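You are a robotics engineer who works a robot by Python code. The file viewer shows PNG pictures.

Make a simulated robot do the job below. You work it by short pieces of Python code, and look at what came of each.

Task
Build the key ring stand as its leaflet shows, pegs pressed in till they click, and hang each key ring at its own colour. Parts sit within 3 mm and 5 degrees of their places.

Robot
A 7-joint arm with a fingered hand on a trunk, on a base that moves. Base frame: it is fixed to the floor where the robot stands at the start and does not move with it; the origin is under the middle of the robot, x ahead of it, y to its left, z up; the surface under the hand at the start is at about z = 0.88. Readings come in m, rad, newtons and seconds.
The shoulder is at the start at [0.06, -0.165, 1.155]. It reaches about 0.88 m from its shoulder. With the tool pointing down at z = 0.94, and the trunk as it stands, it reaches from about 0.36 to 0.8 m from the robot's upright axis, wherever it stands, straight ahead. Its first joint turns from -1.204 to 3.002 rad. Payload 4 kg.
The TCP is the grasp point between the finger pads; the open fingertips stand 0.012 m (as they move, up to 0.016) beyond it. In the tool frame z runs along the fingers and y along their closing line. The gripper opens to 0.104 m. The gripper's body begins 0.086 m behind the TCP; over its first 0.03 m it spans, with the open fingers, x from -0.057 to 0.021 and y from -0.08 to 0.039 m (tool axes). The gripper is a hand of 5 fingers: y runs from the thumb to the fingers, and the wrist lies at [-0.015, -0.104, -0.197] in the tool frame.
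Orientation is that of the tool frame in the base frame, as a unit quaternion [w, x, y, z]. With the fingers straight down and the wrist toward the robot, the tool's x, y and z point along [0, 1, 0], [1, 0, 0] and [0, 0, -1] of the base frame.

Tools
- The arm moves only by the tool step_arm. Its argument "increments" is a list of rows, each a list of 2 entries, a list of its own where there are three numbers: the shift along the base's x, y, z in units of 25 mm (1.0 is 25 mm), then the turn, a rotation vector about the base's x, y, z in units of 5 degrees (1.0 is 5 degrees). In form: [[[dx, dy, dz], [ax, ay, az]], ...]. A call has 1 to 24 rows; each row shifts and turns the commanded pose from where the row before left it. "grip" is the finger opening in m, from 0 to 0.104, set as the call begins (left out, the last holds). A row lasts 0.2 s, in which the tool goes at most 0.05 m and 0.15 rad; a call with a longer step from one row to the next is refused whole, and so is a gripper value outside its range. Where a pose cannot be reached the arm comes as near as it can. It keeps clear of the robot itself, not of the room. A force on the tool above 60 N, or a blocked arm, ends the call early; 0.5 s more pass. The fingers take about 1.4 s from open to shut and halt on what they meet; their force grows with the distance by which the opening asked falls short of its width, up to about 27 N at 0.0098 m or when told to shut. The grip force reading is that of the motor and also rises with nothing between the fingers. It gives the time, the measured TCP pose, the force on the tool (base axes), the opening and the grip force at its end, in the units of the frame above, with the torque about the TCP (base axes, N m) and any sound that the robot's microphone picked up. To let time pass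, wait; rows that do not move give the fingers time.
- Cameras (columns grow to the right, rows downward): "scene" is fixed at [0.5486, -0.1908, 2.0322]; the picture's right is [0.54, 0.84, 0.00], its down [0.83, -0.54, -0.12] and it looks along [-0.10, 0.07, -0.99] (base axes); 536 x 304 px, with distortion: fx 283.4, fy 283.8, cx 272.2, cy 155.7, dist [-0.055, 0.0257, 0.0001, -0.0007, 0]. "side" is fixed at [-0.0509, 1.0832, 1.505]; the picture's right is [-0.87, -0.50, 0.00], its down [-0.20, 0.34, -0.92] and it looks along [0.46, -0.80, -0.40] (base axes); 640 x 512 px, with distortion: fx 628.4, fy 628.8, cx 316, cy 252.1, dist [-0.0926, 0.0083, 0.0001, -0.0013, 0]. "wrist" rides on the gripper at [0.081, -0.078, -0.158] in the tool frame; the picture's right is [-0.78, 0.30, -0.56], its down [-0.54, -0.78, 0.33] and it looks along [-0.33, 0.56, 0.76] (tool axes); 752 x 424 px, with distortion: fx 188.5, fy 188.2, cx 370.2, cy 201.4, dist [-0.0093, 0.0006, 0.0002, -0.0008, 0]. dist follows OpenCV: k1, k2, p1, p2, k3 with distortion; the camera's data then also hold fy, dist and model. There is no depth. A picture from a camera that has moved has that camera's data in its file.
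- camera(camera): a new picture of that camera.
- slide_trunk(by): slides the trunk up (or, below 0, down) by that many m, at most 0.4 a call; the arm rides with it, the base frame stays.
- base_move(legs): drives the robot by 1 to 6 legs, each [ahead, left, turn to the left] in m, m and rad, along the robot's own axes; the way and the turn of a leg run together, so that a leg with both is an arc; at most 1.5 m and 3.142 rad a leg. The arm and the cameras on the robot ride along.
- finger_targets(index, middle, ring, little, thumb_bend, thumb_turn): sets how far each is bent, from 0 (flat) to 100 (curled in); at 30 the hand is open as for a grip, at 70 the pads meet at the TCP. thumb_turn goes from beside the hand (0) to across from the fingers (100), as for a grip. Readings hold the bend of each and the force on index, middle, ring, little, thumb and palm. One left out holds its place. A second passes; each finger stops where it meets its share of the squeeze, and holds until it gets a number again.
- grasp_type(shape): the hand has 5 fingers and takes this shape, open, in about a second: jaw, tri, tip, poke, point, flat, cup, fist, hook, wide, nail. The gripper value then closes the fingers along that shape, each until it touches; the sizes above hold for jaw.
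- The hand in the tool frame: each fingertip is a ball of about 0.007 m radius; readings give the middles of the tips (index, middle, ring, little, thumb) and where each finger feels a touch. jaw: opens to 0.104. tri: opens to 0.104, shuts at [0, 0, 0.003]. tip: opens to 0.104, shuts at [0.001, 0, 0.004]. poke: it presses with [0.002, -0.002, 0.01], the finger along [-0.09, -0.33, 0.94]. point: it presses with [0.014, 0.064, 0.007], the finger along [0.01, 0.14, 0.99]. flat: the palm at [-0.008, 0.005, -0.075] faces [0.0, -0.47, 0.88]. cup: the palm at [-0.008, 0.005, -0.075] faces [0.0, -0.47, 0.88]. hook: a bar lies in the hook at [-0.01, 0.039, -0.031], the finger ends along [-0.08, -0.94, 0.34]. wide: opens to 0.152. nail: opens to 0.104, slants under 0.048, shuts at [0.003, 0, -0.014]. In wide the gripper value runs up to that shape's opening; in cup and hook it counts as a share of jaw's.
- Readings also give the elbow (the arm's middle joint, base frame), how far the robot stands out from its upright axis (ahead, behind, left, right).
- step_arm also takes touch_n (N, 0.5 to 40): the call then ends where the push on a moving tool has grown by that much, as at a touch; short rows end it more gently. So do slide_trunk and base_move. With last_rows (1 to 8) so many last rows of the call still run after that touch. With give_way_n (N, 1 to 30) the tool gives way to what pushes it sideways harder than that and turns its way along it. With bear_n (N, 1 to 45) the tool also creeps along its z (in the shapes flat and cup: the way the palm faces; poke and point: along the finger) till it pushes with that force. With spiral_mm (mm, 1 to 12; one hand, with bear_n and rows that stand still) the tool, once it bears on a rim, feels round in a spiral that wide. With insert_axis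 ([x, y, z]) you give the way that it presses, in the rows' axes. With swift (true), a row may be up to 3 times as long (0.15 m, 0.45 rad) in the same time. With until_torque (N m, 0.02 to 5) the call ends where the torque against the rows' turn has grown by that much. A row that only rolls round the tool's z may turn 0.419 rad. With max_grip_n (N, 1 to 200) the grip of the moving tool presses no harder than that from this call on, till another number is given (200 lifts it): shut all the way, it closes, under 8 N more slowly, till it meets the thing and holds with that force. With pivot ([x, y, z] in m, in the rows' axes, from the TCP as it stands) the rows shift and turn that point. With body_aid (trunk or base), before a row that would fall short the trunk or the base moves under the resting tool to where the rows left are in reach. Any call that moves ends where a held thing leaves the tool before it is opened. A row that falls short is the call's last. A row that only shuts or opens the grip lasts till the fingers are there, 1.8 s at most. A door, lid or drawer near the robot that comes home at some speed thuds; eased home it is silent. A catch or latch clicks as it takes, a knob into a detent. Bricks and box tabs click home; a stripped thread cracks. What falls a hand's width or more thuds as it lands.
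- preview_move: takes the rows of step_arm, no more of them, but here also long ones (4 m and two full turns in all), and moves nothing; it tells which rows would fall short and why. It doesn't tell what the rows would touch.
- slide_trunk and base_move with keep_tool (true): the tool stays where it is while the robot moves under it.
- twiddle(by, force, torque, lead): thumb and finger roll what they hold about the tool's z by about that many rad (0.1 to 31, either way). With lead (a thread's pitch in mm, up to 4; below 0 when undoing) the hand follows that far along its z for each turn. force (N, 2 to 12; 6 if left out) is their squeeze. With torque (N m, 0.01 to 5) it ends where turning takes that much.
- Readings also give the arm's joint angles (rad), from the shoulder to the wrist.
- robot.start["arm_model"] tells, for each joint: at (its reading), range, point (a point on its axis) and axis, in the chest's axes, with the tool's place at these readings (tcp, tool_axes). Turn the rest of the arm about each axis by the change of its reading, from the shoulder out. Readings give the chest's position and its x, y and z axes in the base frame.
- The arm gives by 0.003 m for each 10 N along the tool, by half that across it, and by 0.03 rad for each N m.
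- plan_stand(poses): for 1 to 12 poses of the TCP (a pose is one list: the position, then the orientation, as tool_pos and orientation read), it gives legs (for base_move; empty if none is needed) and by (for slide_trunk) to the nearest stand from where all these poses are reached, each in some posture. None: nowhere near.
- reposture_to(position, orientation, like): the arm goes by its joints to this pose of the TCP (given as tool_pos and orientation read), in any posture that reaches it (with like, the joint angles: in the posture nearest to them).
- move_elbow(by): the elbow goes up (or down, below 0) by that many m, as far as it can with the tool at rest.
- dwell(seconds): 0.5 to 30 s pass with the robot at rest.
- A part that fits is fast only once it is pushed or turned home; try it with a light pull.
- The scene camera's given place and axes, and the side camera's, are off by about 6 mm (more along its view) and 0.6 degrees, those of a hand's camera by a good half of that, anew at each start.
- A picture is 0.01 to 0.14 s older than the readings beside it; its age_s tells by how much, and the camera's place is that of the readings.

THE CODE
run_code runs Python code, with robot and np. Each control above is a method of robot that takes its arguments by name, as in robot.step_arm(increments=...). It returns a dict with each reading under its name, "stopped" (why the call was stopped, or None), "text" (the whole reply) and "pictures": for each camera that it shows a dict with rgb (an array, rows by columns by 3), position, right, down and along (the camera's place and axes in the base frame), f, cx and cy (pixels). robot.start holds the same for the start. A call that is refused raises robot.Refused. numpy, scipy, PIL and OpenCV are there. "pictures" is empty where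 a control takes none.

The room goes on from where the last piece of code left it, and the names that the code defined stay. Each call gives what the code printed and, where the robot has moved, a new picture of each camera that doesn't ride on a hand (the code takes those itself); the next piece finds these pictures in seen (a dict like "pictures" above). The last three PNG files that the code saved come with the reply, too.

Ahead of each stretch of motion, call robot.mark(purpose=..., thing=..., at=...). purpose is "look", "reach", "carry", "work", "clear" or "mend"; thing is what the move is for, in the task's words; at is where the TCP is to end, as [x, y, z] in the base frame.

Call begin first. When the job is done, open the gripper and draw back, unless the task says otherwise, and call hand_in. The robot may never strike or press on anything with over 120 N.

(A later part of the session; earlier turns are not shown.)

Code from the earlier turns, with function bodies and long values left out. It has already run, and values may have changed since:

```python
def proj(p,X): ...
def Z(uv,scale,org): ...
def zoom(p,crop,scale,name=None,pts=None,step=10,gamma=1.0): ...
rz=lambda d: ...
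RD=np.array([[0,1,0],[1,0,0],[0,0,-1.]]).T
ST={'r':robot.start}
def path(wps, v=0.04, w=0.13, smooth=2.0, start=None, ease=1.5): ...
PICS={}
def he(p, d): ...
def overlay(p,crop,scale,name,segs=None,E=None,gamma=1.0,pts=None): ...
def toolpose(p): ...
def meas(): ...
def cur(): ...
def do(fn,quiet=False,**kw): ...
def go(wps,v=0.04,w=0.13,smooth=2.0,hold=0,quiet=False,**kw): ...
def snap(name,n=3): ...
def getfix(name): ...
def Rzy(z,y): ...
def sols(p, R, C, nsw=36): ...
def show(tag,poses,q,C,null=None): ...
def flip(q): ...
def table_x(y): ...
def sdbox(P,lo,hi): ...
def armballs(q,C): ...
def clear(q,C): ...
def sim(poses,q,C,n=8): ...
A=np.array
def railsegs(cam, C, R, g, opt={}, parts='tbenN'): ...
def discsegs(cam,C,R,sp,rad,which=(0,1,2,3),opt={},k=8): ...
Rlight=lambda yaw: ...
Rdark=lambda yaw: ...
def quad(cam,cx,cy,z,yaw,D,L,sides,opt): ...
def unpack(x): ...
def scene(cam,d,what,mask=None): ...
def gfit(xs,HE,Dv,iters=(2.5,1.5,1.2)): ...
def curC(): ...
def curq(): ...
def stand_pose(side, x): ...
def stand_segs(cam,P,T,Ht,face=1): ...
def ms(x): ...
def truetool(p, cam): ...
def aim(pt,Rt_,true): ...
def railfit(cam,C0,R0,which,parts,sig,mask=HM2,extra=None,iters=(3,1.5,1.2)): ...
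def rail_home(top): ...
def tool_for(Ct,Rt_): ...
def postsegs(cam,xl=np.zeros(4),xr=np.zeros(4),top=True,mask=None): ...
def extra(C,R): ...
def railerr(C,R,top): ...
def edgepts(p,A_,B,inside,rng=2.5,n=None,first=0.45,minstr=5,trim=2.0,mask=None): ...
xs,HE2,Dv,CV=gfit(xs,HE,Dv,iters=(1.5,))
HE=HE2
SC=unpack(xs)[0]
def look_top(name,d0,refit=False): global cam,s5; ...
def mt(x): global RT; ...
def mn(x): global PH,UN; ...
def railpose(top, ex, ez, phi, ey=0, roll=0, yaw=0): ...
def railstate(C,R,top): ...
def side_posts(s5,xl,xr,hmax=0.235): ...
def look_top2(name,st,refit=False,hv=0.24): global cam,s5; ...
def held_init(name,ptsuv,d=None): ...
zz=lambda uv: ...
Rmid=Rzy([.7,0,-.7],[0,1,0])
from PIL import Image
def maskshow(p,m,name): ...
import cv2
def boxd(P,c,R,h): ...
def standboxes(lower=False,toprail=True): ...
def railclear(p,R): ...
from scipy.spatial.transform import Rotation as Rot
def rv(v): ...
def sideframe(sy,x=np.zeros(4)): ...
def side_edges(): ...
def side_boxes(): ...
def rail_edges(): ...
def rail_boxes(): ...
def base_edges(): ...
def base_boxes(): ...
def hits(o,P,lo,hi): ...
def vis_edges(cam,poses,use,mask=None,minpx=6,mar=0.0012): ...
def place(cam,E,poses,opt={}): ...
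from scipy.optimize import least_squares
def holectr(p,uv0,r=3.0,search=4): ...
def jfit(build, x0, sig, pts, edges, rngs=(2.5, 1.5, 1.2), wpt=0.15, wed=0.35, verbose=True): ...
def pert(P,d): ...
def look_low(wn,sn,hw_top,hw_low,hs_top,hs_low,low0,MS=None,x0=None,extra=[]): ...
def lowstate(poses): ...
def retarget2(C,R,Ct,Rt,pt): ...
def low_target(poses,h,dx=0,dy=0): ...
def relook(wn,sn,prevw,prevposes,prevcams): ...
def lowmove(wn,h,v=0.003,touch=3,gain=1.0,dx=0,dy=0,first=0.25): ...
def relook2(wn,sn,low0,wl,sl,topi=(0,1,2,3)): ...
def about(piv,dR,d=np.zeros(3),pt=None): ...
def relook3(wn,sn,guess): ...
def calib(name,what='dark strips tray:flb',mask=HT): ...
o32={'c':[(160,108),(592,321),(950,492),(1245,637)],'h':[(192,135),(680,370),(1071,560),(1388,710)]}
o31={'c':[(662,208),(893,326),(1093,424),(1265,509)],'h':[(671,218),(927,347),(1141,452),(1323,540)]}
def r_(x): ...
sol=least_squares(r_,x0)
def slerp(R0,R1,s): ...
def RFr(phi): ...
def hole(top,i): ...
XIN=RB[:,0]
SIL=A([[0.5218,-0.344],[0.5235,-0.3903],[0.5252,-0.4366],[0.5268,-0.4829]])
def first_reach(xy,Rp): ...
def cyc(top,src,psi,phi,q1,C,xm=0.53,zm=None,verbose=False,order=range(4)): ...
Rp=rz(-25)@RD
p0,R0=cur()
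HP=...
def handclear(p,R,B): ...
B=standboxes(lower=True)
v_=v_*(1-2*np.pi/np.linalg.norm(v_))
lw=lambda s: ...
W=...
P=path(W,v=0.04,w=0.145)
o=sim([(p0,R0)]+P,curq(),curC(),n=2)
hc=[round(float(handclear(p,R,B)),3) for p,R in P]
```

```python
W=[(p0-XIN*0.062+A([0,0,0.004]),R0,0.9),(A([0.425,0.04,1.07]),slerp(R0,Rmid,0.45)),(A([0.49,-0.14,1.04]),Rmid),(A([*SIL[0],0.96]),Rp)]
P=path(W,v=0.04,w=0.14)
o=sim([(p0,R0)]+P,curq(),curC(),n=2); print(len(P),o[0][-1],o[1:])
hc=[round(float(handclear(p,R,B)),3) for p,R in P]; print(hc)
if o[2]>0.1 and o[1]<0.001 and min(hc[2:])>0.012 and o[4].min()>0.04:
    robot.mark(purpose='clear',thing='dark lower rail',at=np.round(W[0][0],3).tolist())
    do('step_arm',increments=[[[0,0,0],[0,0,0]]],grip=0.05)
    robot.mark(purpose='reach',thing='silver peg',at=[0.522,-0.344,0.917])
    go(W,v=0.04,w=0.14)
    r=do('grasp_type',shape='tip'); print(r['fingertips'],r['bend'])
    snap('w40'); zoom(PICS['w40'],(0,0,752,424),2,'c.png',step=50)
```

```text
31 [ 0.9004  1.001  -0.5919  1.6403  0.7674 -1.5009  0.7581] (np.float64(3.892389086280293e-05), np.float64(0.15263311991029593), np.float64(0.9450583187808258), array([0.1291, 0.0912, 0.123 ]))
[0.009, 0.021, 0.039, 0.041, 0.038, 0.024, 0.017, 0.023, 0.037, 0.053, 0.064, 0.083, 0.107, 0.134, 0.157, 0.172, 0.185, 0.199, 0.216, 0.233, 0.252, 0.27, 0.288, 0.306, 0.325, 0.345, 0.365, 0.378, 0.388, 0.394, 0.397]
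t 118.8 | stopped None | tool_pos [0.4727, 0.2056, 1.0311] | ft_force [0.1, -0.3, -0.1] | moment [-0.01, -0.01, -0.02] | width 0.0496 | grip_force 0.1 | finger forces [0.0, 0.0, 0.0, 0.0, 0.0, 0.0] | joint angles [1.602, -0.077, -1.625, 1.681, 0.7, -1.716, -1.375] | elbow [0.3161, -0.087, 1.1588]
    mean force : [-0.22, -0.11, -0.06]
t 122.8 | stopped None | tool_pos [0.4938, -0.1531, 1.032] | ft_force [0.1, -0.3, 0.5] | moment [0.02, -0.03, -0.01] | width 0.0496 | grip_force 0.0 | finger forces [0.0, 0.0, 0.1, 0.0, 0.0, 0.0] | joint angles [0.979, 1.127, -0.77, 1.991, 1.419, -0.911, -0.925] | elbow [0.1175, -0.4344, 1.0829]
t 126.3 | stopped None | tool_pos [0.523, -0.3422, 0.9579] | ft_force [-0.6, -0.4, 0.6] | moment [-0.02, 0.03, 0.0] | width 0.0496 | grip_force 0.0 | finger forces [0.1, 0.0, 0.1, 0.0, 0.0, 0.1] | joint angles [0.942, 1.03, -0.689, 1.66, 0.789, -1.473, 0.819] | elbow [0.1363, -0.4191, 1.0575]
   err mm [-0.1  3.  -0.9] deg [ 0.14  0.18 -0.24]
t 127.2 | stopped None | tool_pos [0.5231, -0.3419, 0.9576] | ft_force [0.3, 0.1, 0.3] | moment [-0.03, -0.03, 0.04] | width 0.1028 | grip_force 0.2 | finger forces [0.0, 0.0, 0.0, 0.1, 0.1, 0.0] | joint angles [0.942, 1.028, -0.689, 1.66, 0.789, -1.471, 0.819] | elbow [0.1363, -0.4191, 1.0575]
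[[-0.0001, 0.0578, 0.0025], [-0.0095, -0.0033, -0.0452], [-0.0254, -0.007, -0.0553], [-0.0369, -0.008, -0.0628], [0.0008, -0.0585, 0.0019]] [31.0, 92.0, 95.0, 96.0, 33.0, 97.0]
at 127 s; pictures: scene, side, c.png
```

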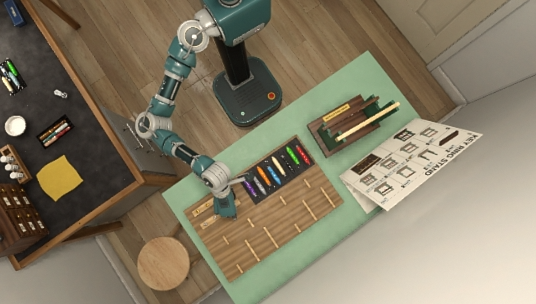

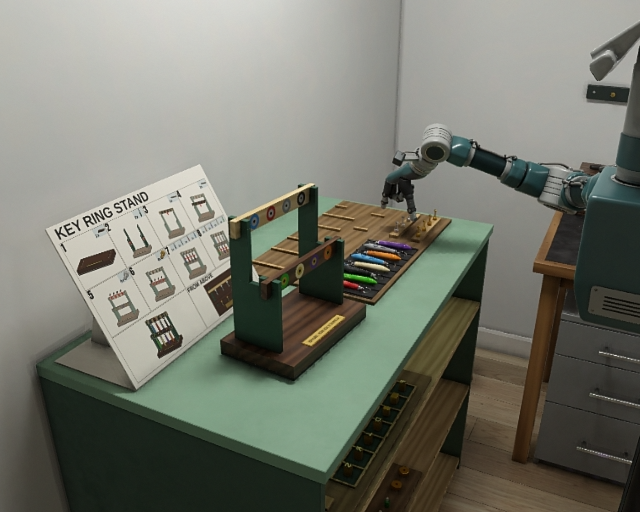

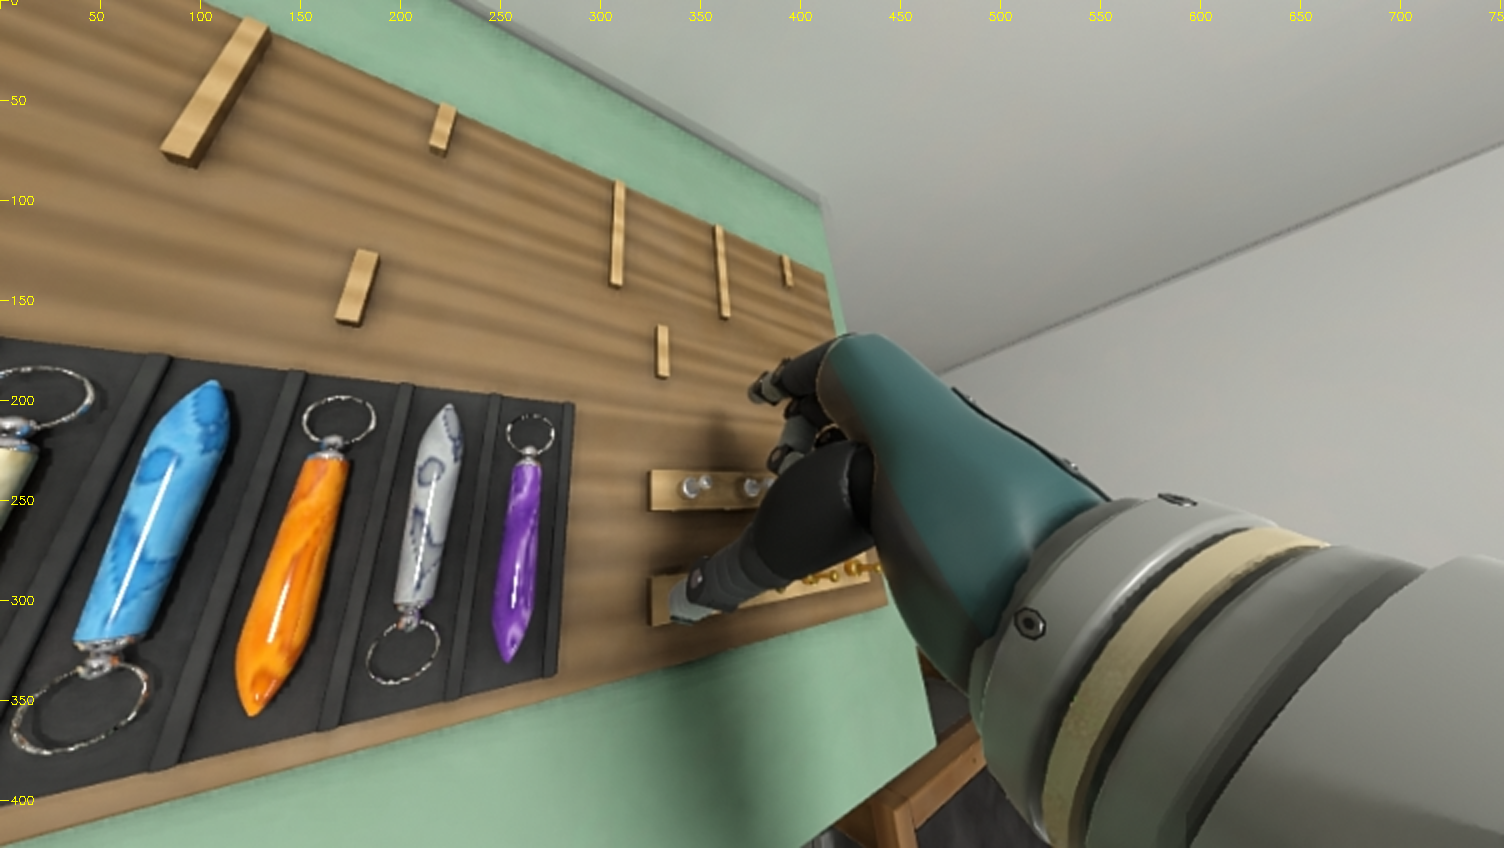

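```python
PG=dict(rc=0.006,hc=0.0062,rn=0.002,rh=0.004,h1=0.0215,h2=0.027,rp=0.002,lp=0.009)
def frame(ax):
    ax=ax/np.linalg.norm(ax); e1=np.cross(ax,[0.3,0.5,0.81]); e1/=np.linalg.norm(e1); return e1,np.cross(ax,e1),ax
def pegcurves(cam,O,ax,pin=False):
    e1,e2,ax=frame(A(ax,float)); t=np.linspace(0,2*np.pi,33); c=lambda r,h:O+ax*h+r*(np.cos(t)[:,None]*e1+np.sin(t)[:,None]*e2)
    sd=np.cross(ax,O-A(cam['position'])); sd/=np.linalg.norm(sd)
    L=[c(PG['rc'],0),c(PG['rc'],PG['hc']),c(PG['rh'],PG['h1']),c(PG['rh'],PG['h2'])]
    L+=[A([O+ax*PG['hc']+s*sd*PG['rn'],O+ax*PG['h1']+s*sd*PG['rn']]) for s in(1,-1)]
    if pin: L+=[c(PG['rp'],-PG['lp'])]+[A([O+s*sd*PG['rp'],O-ax*PG['lp']+s*sd*PG['rp']]) for s in(1,-1)]
    return L
def draw(cam,crop,scale,name,curves,gamma=0.8,both=True,pts=[]):
    x0,y0,x1,y1=crop; im=(255*(cam['rgb'][y0:y1,x0:x1].astype(float)/255)**gamma).clip(0,255).astype(np.uint8)
    im=cv2.resize(im,None,fx=scale,fy=scale,interpolation=cv2.INTER_CUBIC); raw=im.copy()
    for c in curves:
        uv=(proj(cam,c)-[x0,y0]+0.5)*scale-0.5
        cv2.polylines(im,[np.round(uv*8).astype(np.int32)],False,(255,0,255),1,cv2.LINE_AA,3)
    for uv in pts:
        q_=(A(uv)-[x0,y0]+0.5)*scale-0.5; cv2.drawMarker(im,tuple(np.round(q_).astype(int).tolist()),(0,255,255),cv2.MARKER_CROSS,14,1)
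    for u in range(int(np.ceil(x0/5))*5,x1,5):
        X=int((u-x0+0.5)*scale); cv2.line(raw,(X,0),(X,8),(255,255,0),1)
        if u%10==0: cv2.putText(raw,str(u),(X-14,22),0,0.45,(255,255,0),1)
    for v in range(int(np.ceil(y0/5))*5,y1,5):
        Y=int((v-y0+0.5)*scale); cv2.line(raw,(0,Y),(8,Y),(255,255,0),1)
        if v%10==0: cv2.putText(raw,str(v),(10,Y+5),0,0.45,(255,255,0),1)
    out=(np.hstack([raw,im]) if im.shape[1]<=im.shape[0]*1.3 else np.vstack([raw,im])) if both else im
    Image.fromarray(out).save(name)
UP=A([0,0,1.])
draw(CV['w32'],(300,318,435,402),9,'a.png',sum([pegcurves(CV['w32'],A([*sol.x[2*i:2*i+2],0.9001]),UP) for i in range(4)],[]))
cam=he(PICS['w40'],HE)
draw(cam,(322,228,388,262),20,'b.png',sum([pegcurves(cam,A([*SIL[i],0.9001]),UP) for i in range(2)],[]))
zoom(PICS['w40'],(0,170,300,390),5,'c.png',gamma=0.8,step=20)
```

```text
at 127 s; pictures: a.png, b.png, c.png
```

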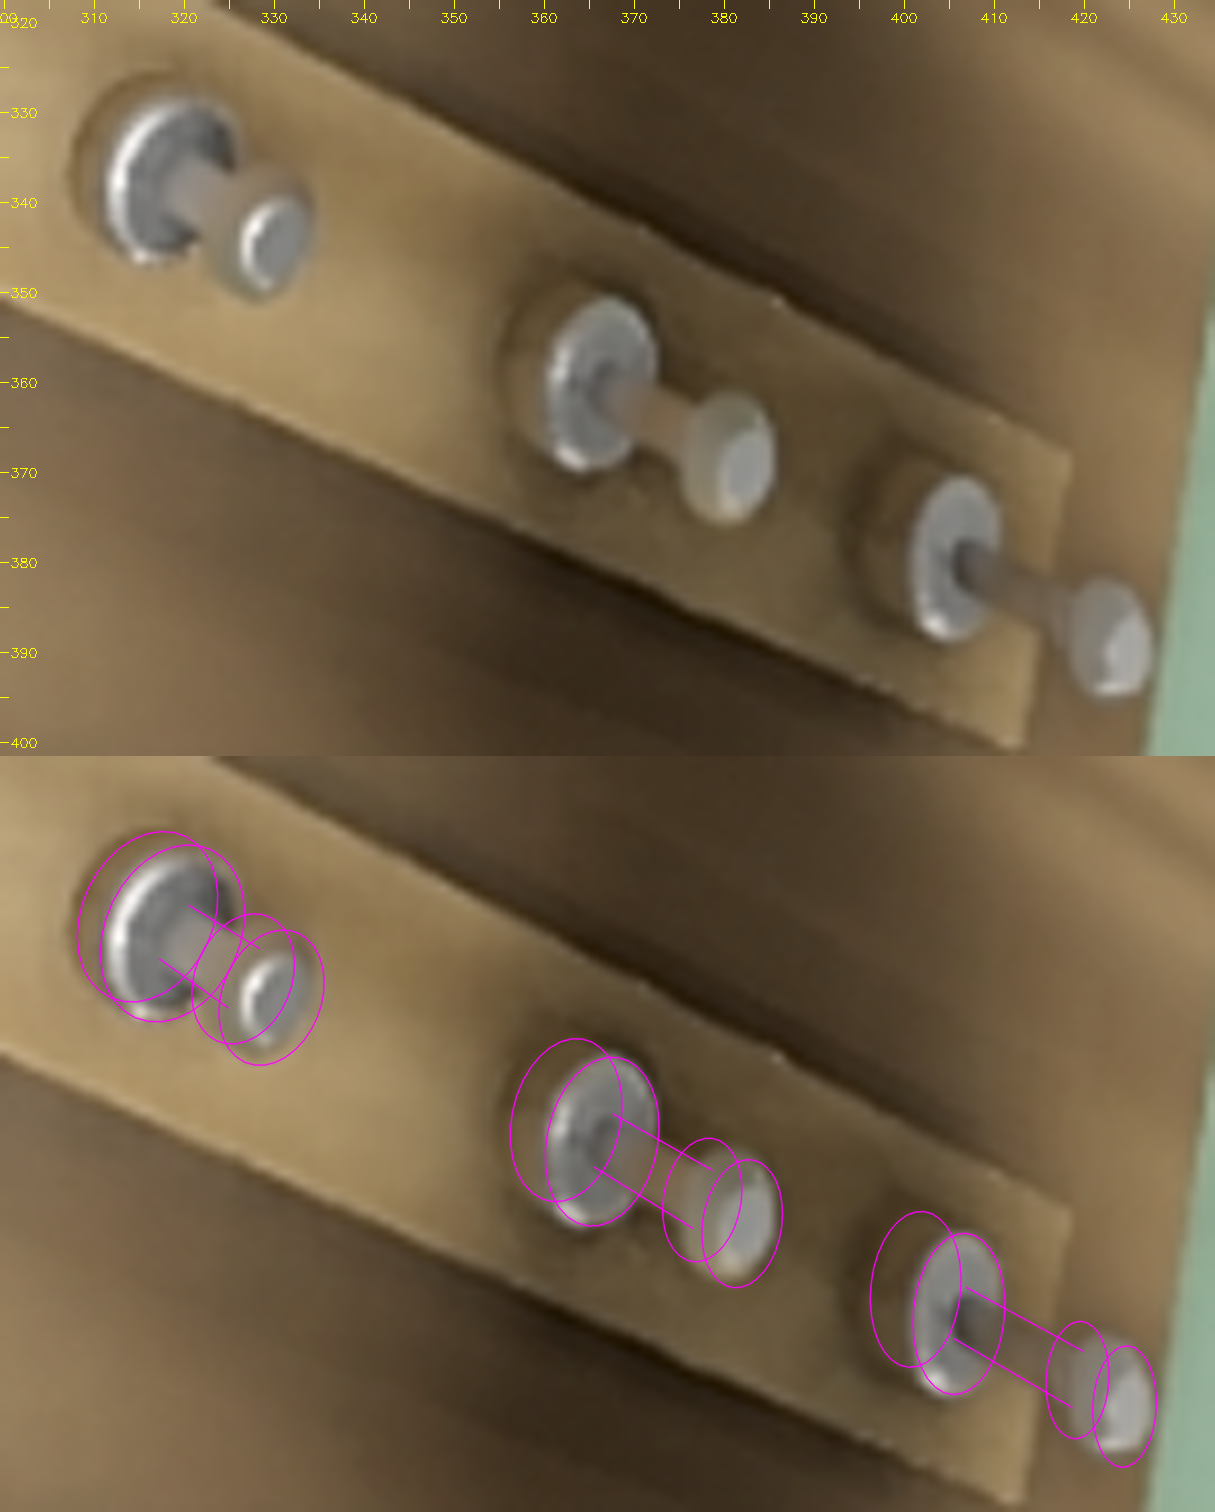

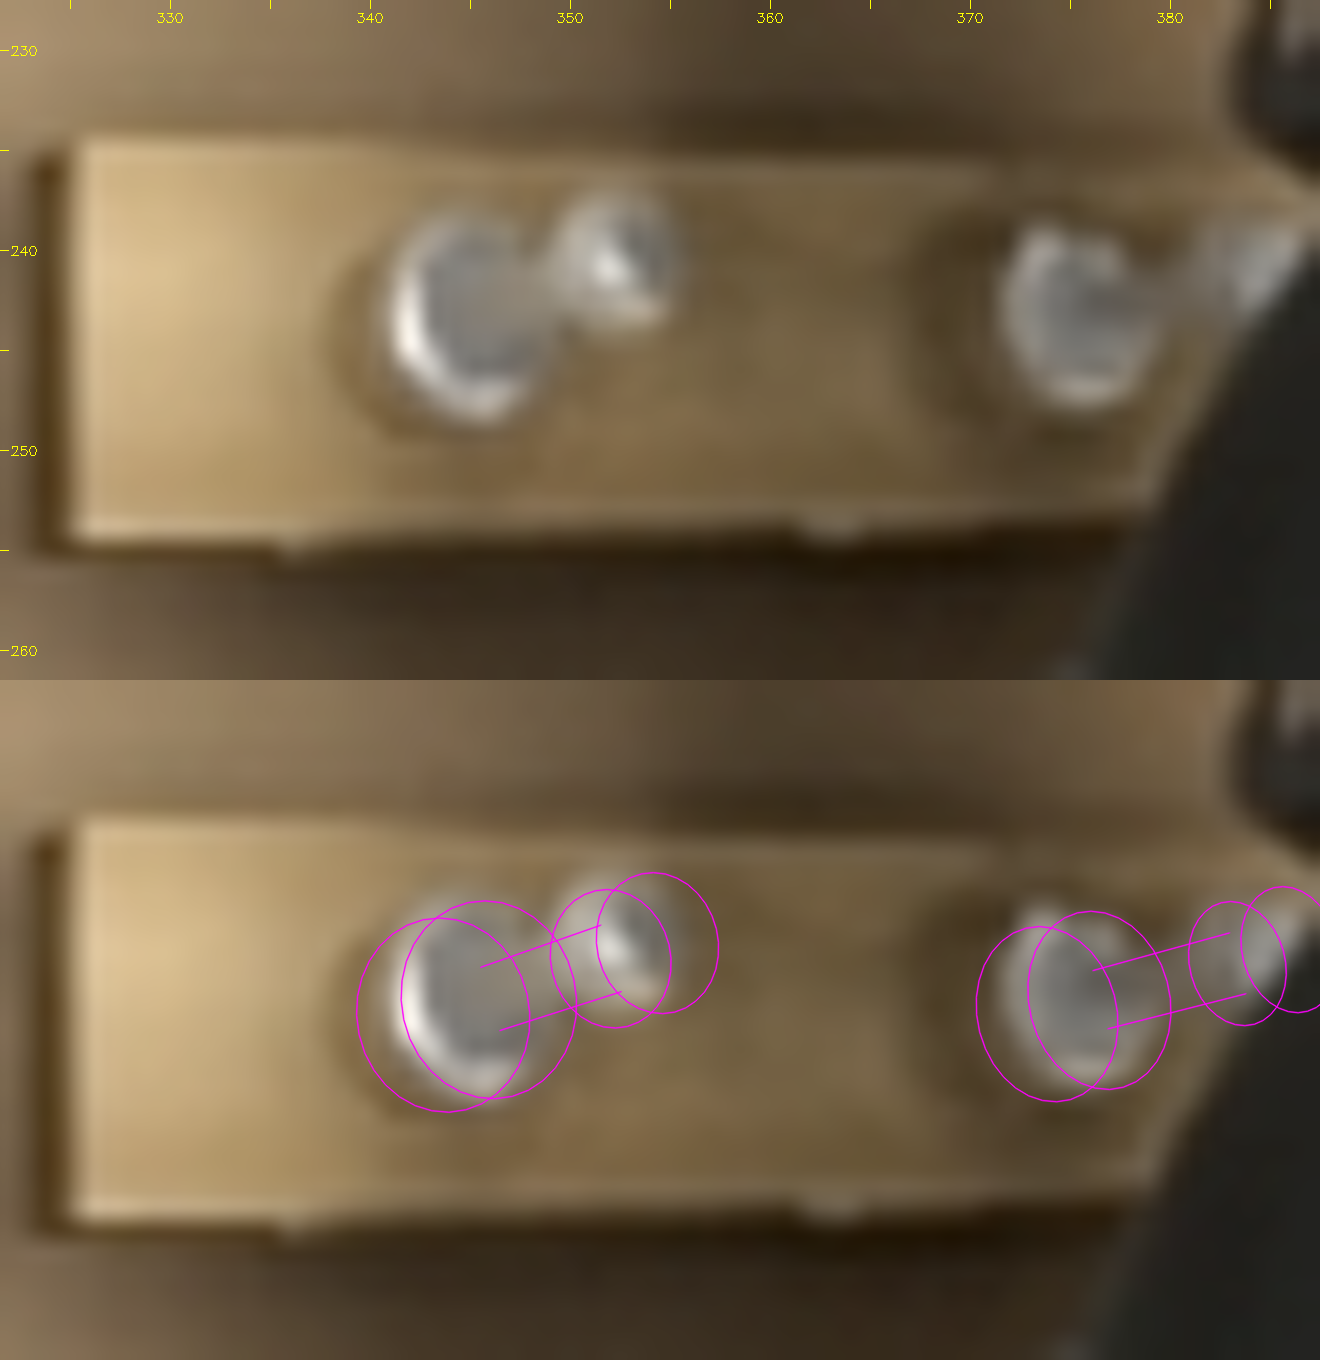

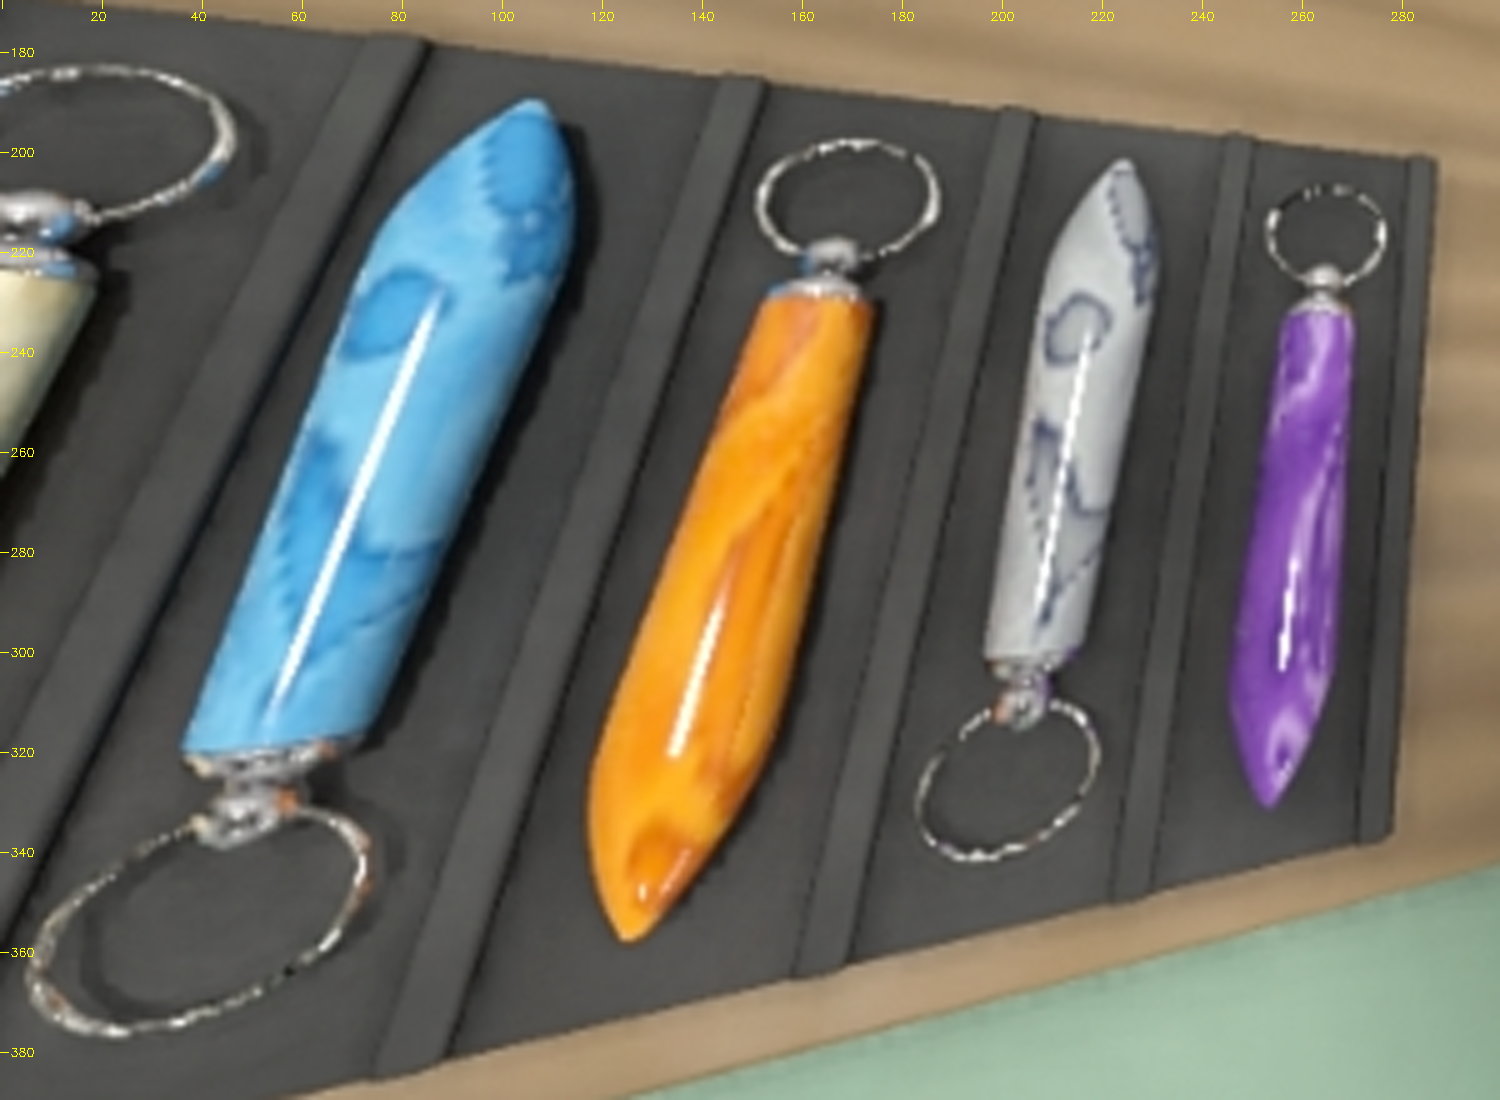

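```python
HP_=np.zeros((424,752),np.uint8)
cv2.fillPoly(HP_,[np.array([(372,195),(380,182),(392,172),(415,164),(440,164),(480,190),(560,246),(600,244),(752,272),(752,424),(515,424),(488,385),(484,350),(457,318),(445,296),(437,272),(424,273),(404,286),(380,294),(362,304),(352,314),(332,312),(333,294),(345,280),(372,268),(378,248),(386,238),(380,228),(390,210)],np.int32)],1)
HP_=cv2.dilate(HP_,np.ones((5,5),np.uint8))
CV['w40']=calib('w40','strips tray:fb',HP_)
o40={'c':[(345.1,243.4),(375.5,242.9)],'h':[(353.2,240.3)]}
def r_(x):
    r=[]
    for i in range(4):
        for k,h in(('c',x[8]),('h',x[9])):
            P=A([x[2*i],x[2*i+1],h])
            r+=list(proj(CV['w32'],P)-Z(o32[k][i],7.5,(240,295)))+list(proj(CV['w31'],P)-Z(o31[k][i],5,(120,260)))
            if i<len(o40[k]): r+=list(2*(proj(CV['w40'],P)-o40[k][i]))
    return A(r)
sol=least_squares(r_,sol.x); print(np.round(sol.x,4),np.round(sol.fun,2))
print(np.diff(sol.x[1:8:2]))
sg=scene(CV['w40'],SC,'strips',HP_)
overlay(CV['w40'],(310,220,450,325),10,'a.png',segs=sg)
tt=truetool(PICS['w40'],CV['w40']); print(tt[0],cur()[0],meas()[0])
print('peg in tool',tt[1].T@(A([*sol.x[:2],sol.x[8]])-tt[0]))
```

```text
w40 [ 0.01 -1.05  3.16  1.06  1.45  0.34]
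[ 0.5219 -0.3437  0.5236 -0.3897  0.5252 -0.4354  0.5269 -0.4806  0.9088  0.9293] [ 0.24 -0.4  -0.1   0.36 -0.18 -0.43 -0.3  -0.06  0.28  0.5   0.    0.24  0.52 -0.41  0.13 -0.26 -0.11  0.67 -0.25  0.27  0.01 -0.19  0.42  0.08 -0.24 -0.27
 -0.17  0.23 -0.02 -0.16  0.72 -0.09 -0.62 -0.62  0.07  0.57 -0.19 -0.13]
[-0.046  -0.0457 -0.0452]
[ 0.5216 -0.3415  0.9617] [ 0.5218 -0.344   0.96  ] [ 0.5218 -0.3406  0.9587]
peg in tool [-0.0019  0.0015  0.0529]
at 127 s; pictures: a.png
```

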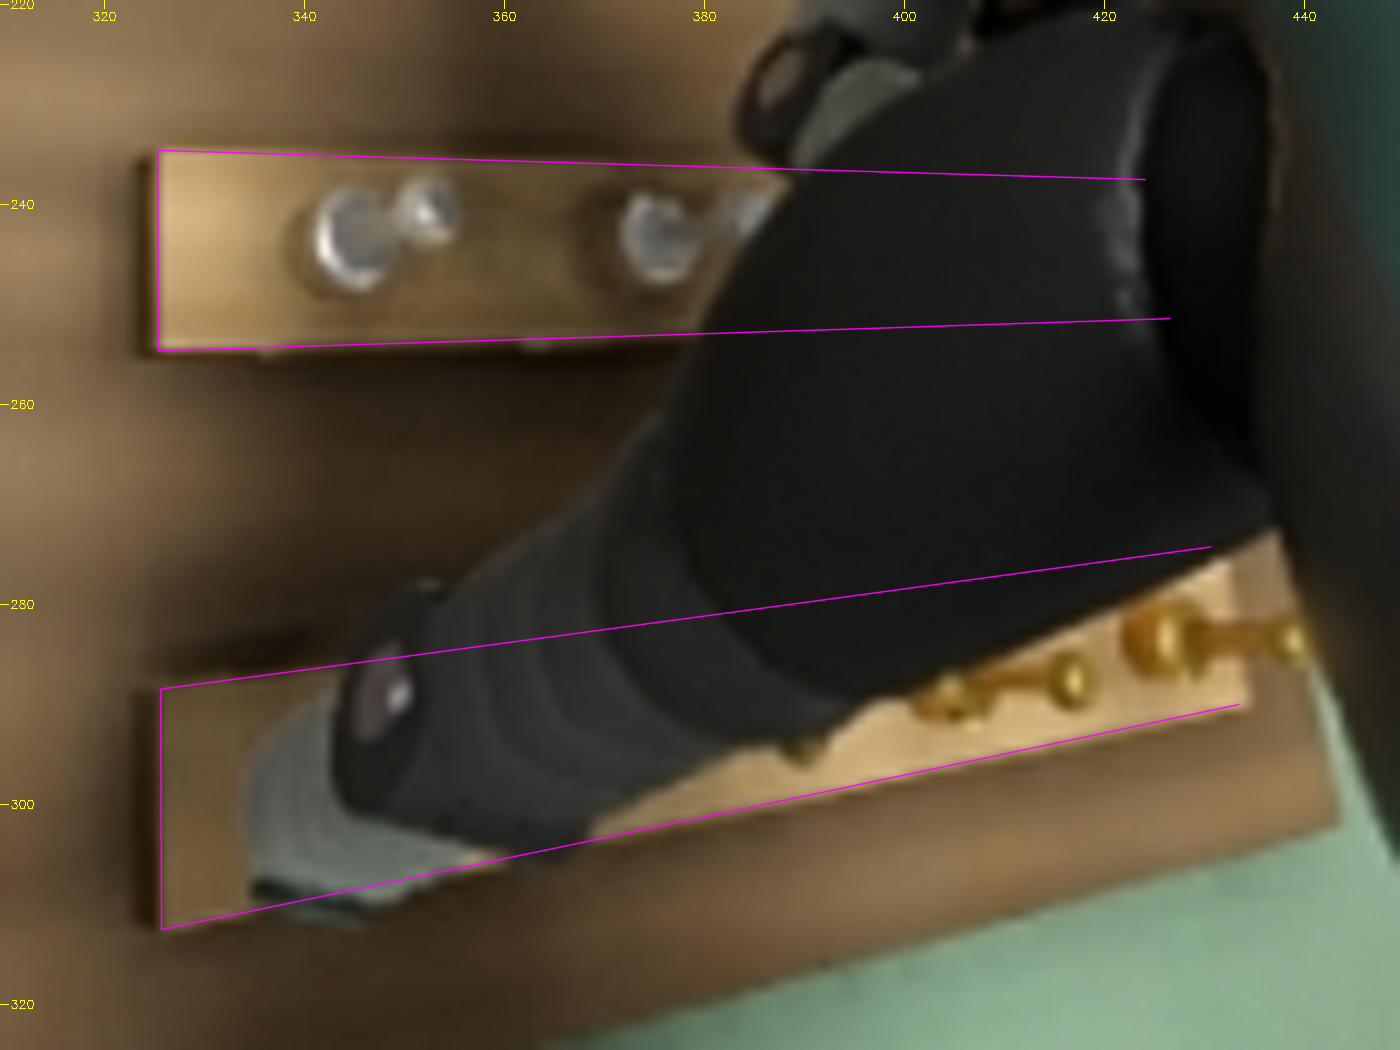

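```python
PG.update(hc=0.008,rh=0.0037,h1=0.023,h2=0.028)
SIL=A([[0.5219,-0.3438],[0.5236,-0.3899],[0.5252,-0.4358],[0.5269,-0.4814]])
go([(A([0.5219,-0.3434,0.9185]),Rp)],v=0.0075,grip=0.02)
print(ST['r']['fingertips'])
snap('w41'); cam=he(PICS['w41'],HE)
pt,Rt_=toolpose(PICS['w41'])
def tipcurves(cam,pt,Rt_,tips,r=0.007):
    L=[]
    for t in tips:
        c=pt+Rt_@A(t); e1,e2,_=frame(c-A(cam['position'])); a=np.linspace(0,2*np.pi,33); L.append(c+r*(np.cos(a)[:,None]*e1+np.sin(a)[:,None]*e2))
    return L
ft=ST['r']['fingertips']
draw(cam,(330,200,395,275),11,'a.png',pegcurves(cam,A([*SIL[0],0.9001]),UP)+tipcurves(cam,pt,Rt_,[ft[0],ft[4]]))
PICS['s41']=getfix('s'); zoom(PICS['s41'],(370,185,440,240),20,'b.png',gamma=0.8,step=5)
```

```text
t 129.4 | stopped None | tool_pos [0.5234, -0.3415, 0.9157] | ft_force [0.1, 0.0, -0.8] | moment [-0.02, -0.02, -0.01] | width 0.0207 | grip_force 0.0 | finger forces [0.1, 0.0, 0.1, 0.0, 0.0, 0.0] | joint angles [0.86, 1.028, -0.702, 1.653, 0.749, -1.389, 0.85] | elbow [0.127, -0.4164, 1.0449]
   err mm [-0.2  1.8 -0.6] deg [ 0.06  0.1  -0.13]
[[-0.0002, 0.0158, 0.0043], [-0.0088, -0.0037, -0.0468], [-0.0248, -0.0069, -0.0558], [-0.036, -0.0081, -0.0624], [-0.0004, -0.0181, 0.003]]
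at 129 s; pictures: scene, side, a.png, b.png
```

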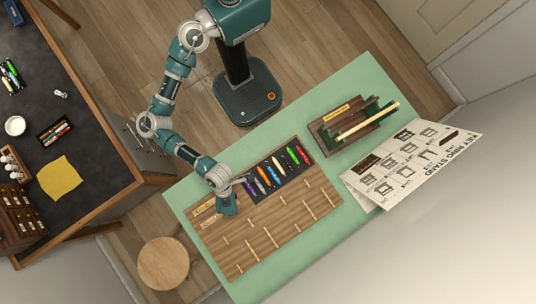

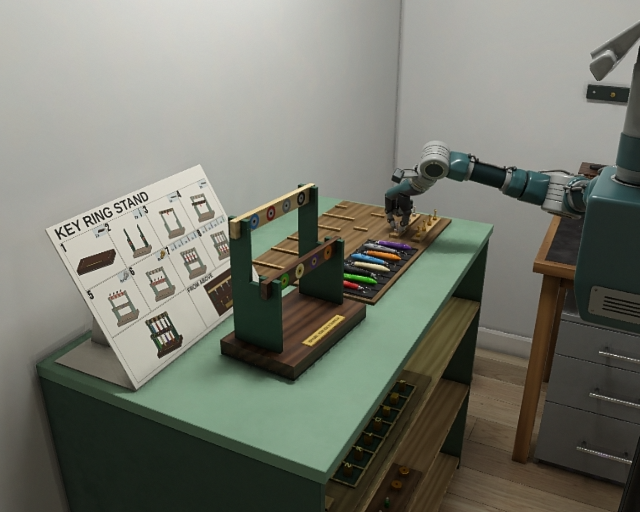

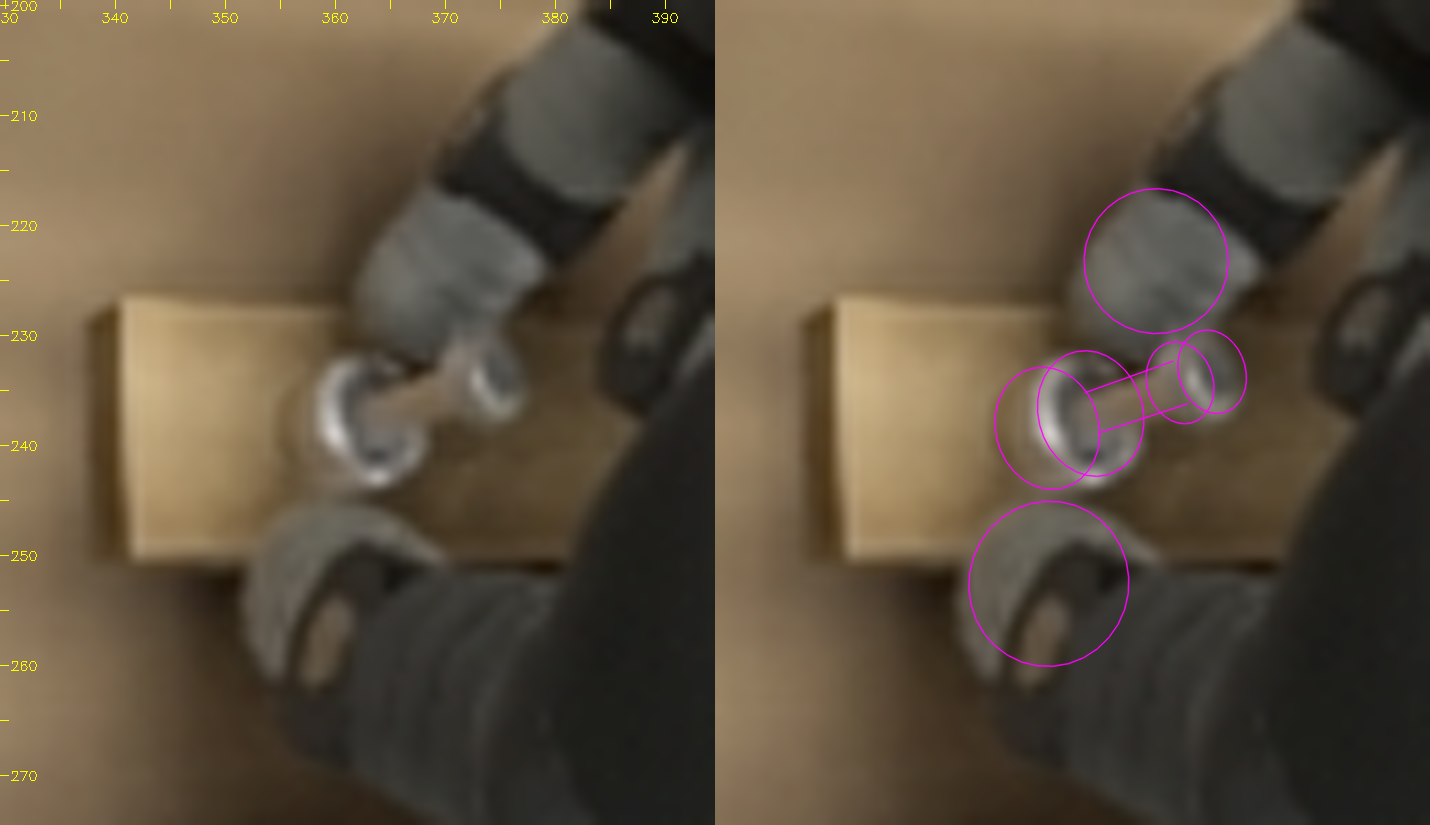

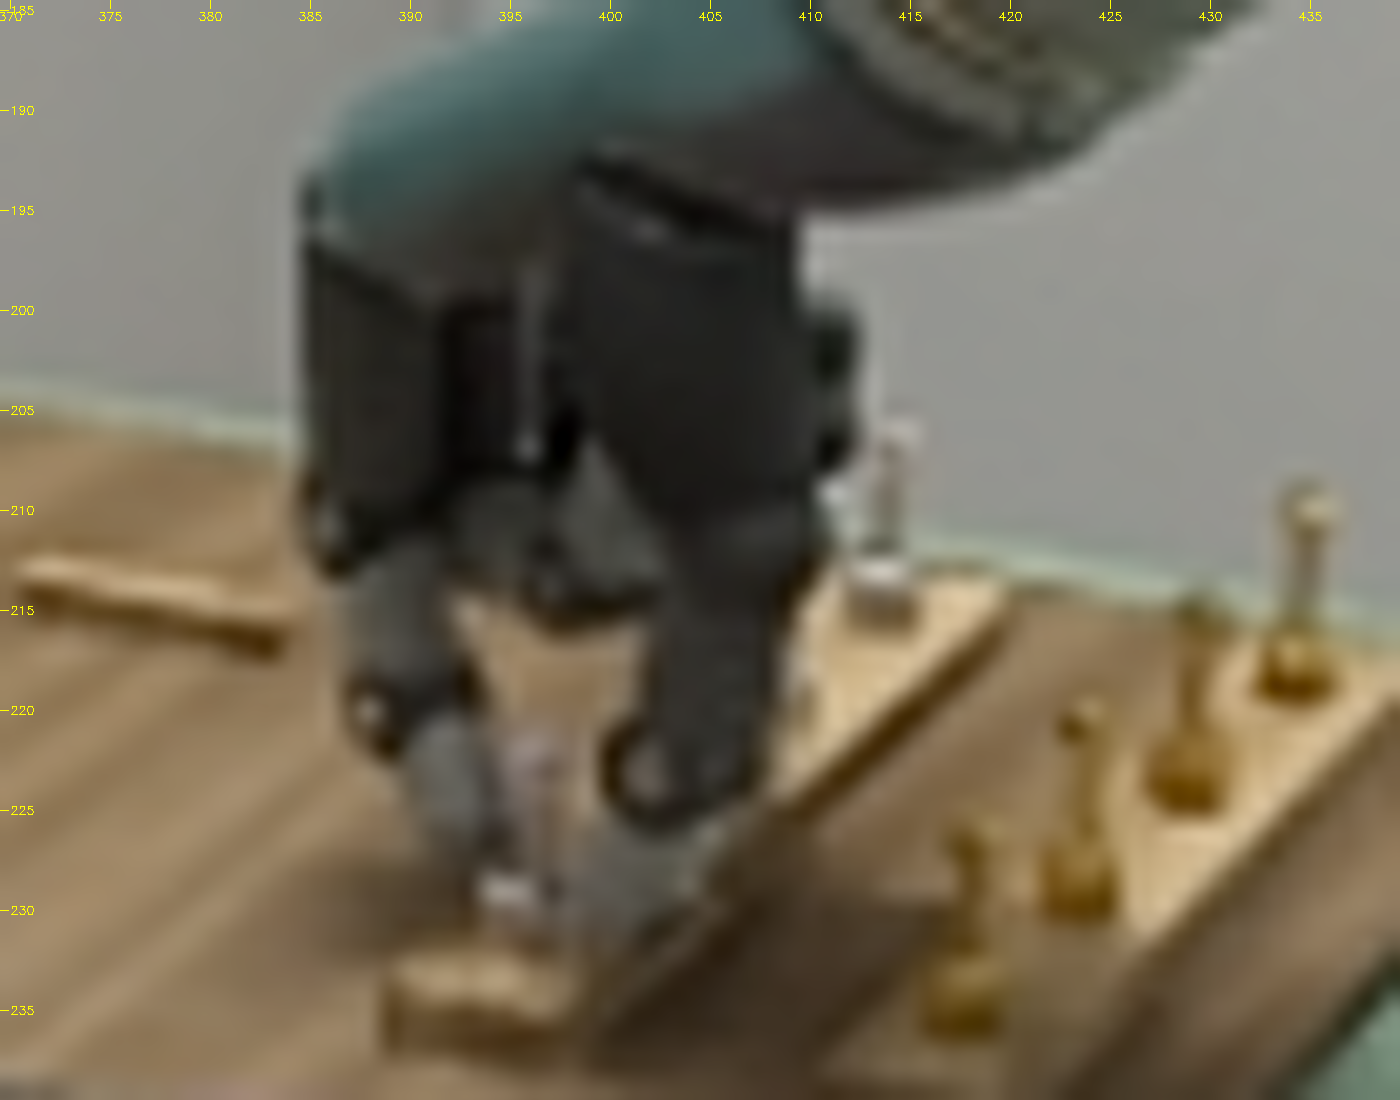

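```python
r=do('step_arm',increments=[[[0,0,0],[0,0,0]]],grip=0.0,max_grip_n=15)
print(r['fingertips'],r['bend'])
snap('w42'); cam=he(PICS['w42'],HE); pt,Rt_=toolpose(PICS['w42']); ft=r['fingertips']
draw(cam,(330,200,395,275),11,'a.png',pegcurves(cam,A([*SIL[0],0.9001]),UP)+tipcurves(cam,pt,Rt_,[ft[0],ft[4]]))
```

```text
t 130.9 | stopped None | tool_pos [0.5242, -0.3416, 0.9166] | ft_force [2.5, 0.0, 1.3] | moment [-0.02, 0.0, 0.0] | width 0.0017 | grip_force 10.1 | finger forces [7.4, 0.0, 0.0, 0.0, 5.2, 0.1] | joint angles [0.86, 1.026, -0.702, 1.651, 0.749, -1.386, 0.848] | elbow [0.127, -0.4164, 1.0449]
    mean force : [0.21, 0.11, 0.48]
    touch : [[-0.0017, 0.0036, 0.0059], None, None, None, [-0.0013, -0.0001, 0.002]]
[[0.0009, 0.0065, 0.0036], [-0.009, -0.0034, -0.0502], [-0.025, -0.0074, -0.058], [-0.0364, -0.0077, -0.064], [0.0004, -0.0061, 0.0021]] [69.0, 95.0, 96.0, 98.0, 71.0, 100.0]
at 131 s; pictures: scene, side, a.png
```

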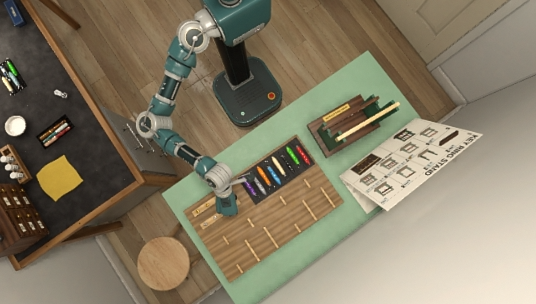

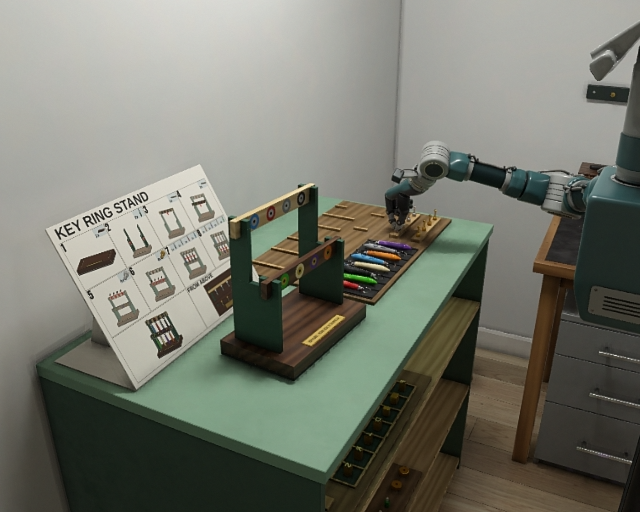

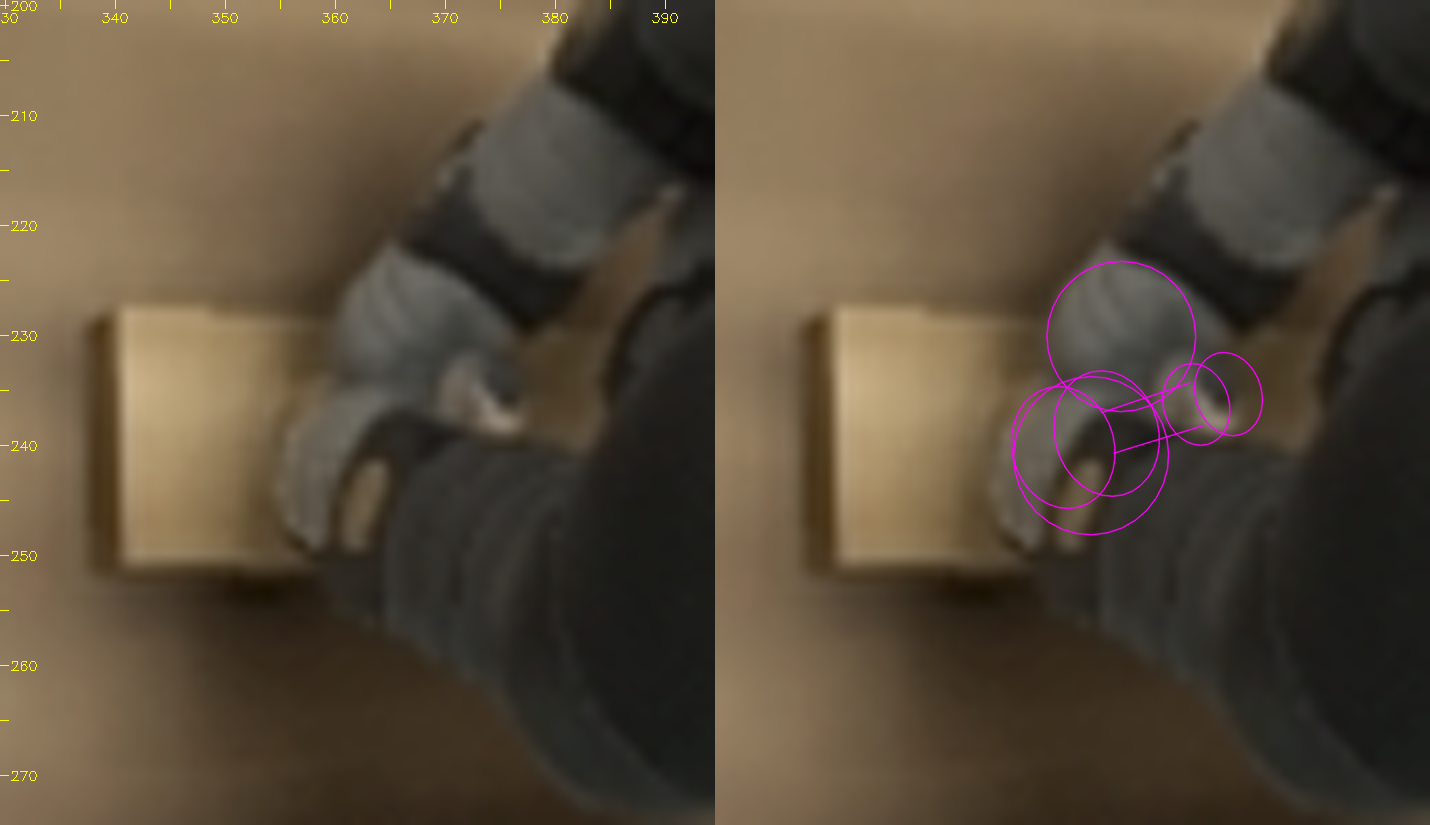

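```python
robot.mark(purpose='carry',thing='silver peg',at=np.round(hole(True,0)-XIN*0.02,3).tolist())
p0,R0=cur()
go([(p0+A([0,0,0.012]),R0,0.6),(p0+A([0,0,0.045]),R0)],v=0.010)
r=ST['r'];print(r['fingertips'])
snap('w43'); cam=he(PICS['w43'],HE); pt,Rt_=toolpose(PICS['w43']); ft=r['fingertips']
Opeg=A([-0.001,0.001,0.019])
draw(cam,(330,215,390,265),12,'a.png',pegcurves(cam,pt+Rt_@Opeg,-Rt_[:,2],pin=True))
PICS['s43']=getfix('s'); draw(PICS['s43'],(380,190,420,240),18,'b.png',pegcurves(PICS['s43'],pt+Rt_@Opeg,-Rt_[:,2],pin=True))
```

```text
t 132.2 | stopped stopped in row 5: the held thing left the tool; the commanded pose is now the measured one | tool_pos [0.5232, -0.3404, 0.924] | ft_force [0.1, -0.1, 0.6] | moment [0.0, 0.02, -0.01] | width 0.0 | grip_force 11.3 | finger forces [0.0, 0.1, 0.0, 0.0, 0.0, 0.0] | joint angles [0.873, 1.026, -0.695, 1.656, 0.756, -1.407, 0.841] | elbow [0.1291, -0.4174, 1.0464]
    stopped in row 5 : the held thing left the tool; the commanded pose is now the measured one
   err mm [  0.    2.1 -37. ] deg [ 0.12  0.21 -0.02]
[[0.0028, 0.001, 0.0027], [-0.0091, -0.0039, -0.0485], [-0.0251, -0.0076, -0.0569], [-0.0364, -0.0077, -0.064], [0.0004, -0.0065, 0.0029]]
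at 132 s; pictures: scene, side, a.png, b.png
```

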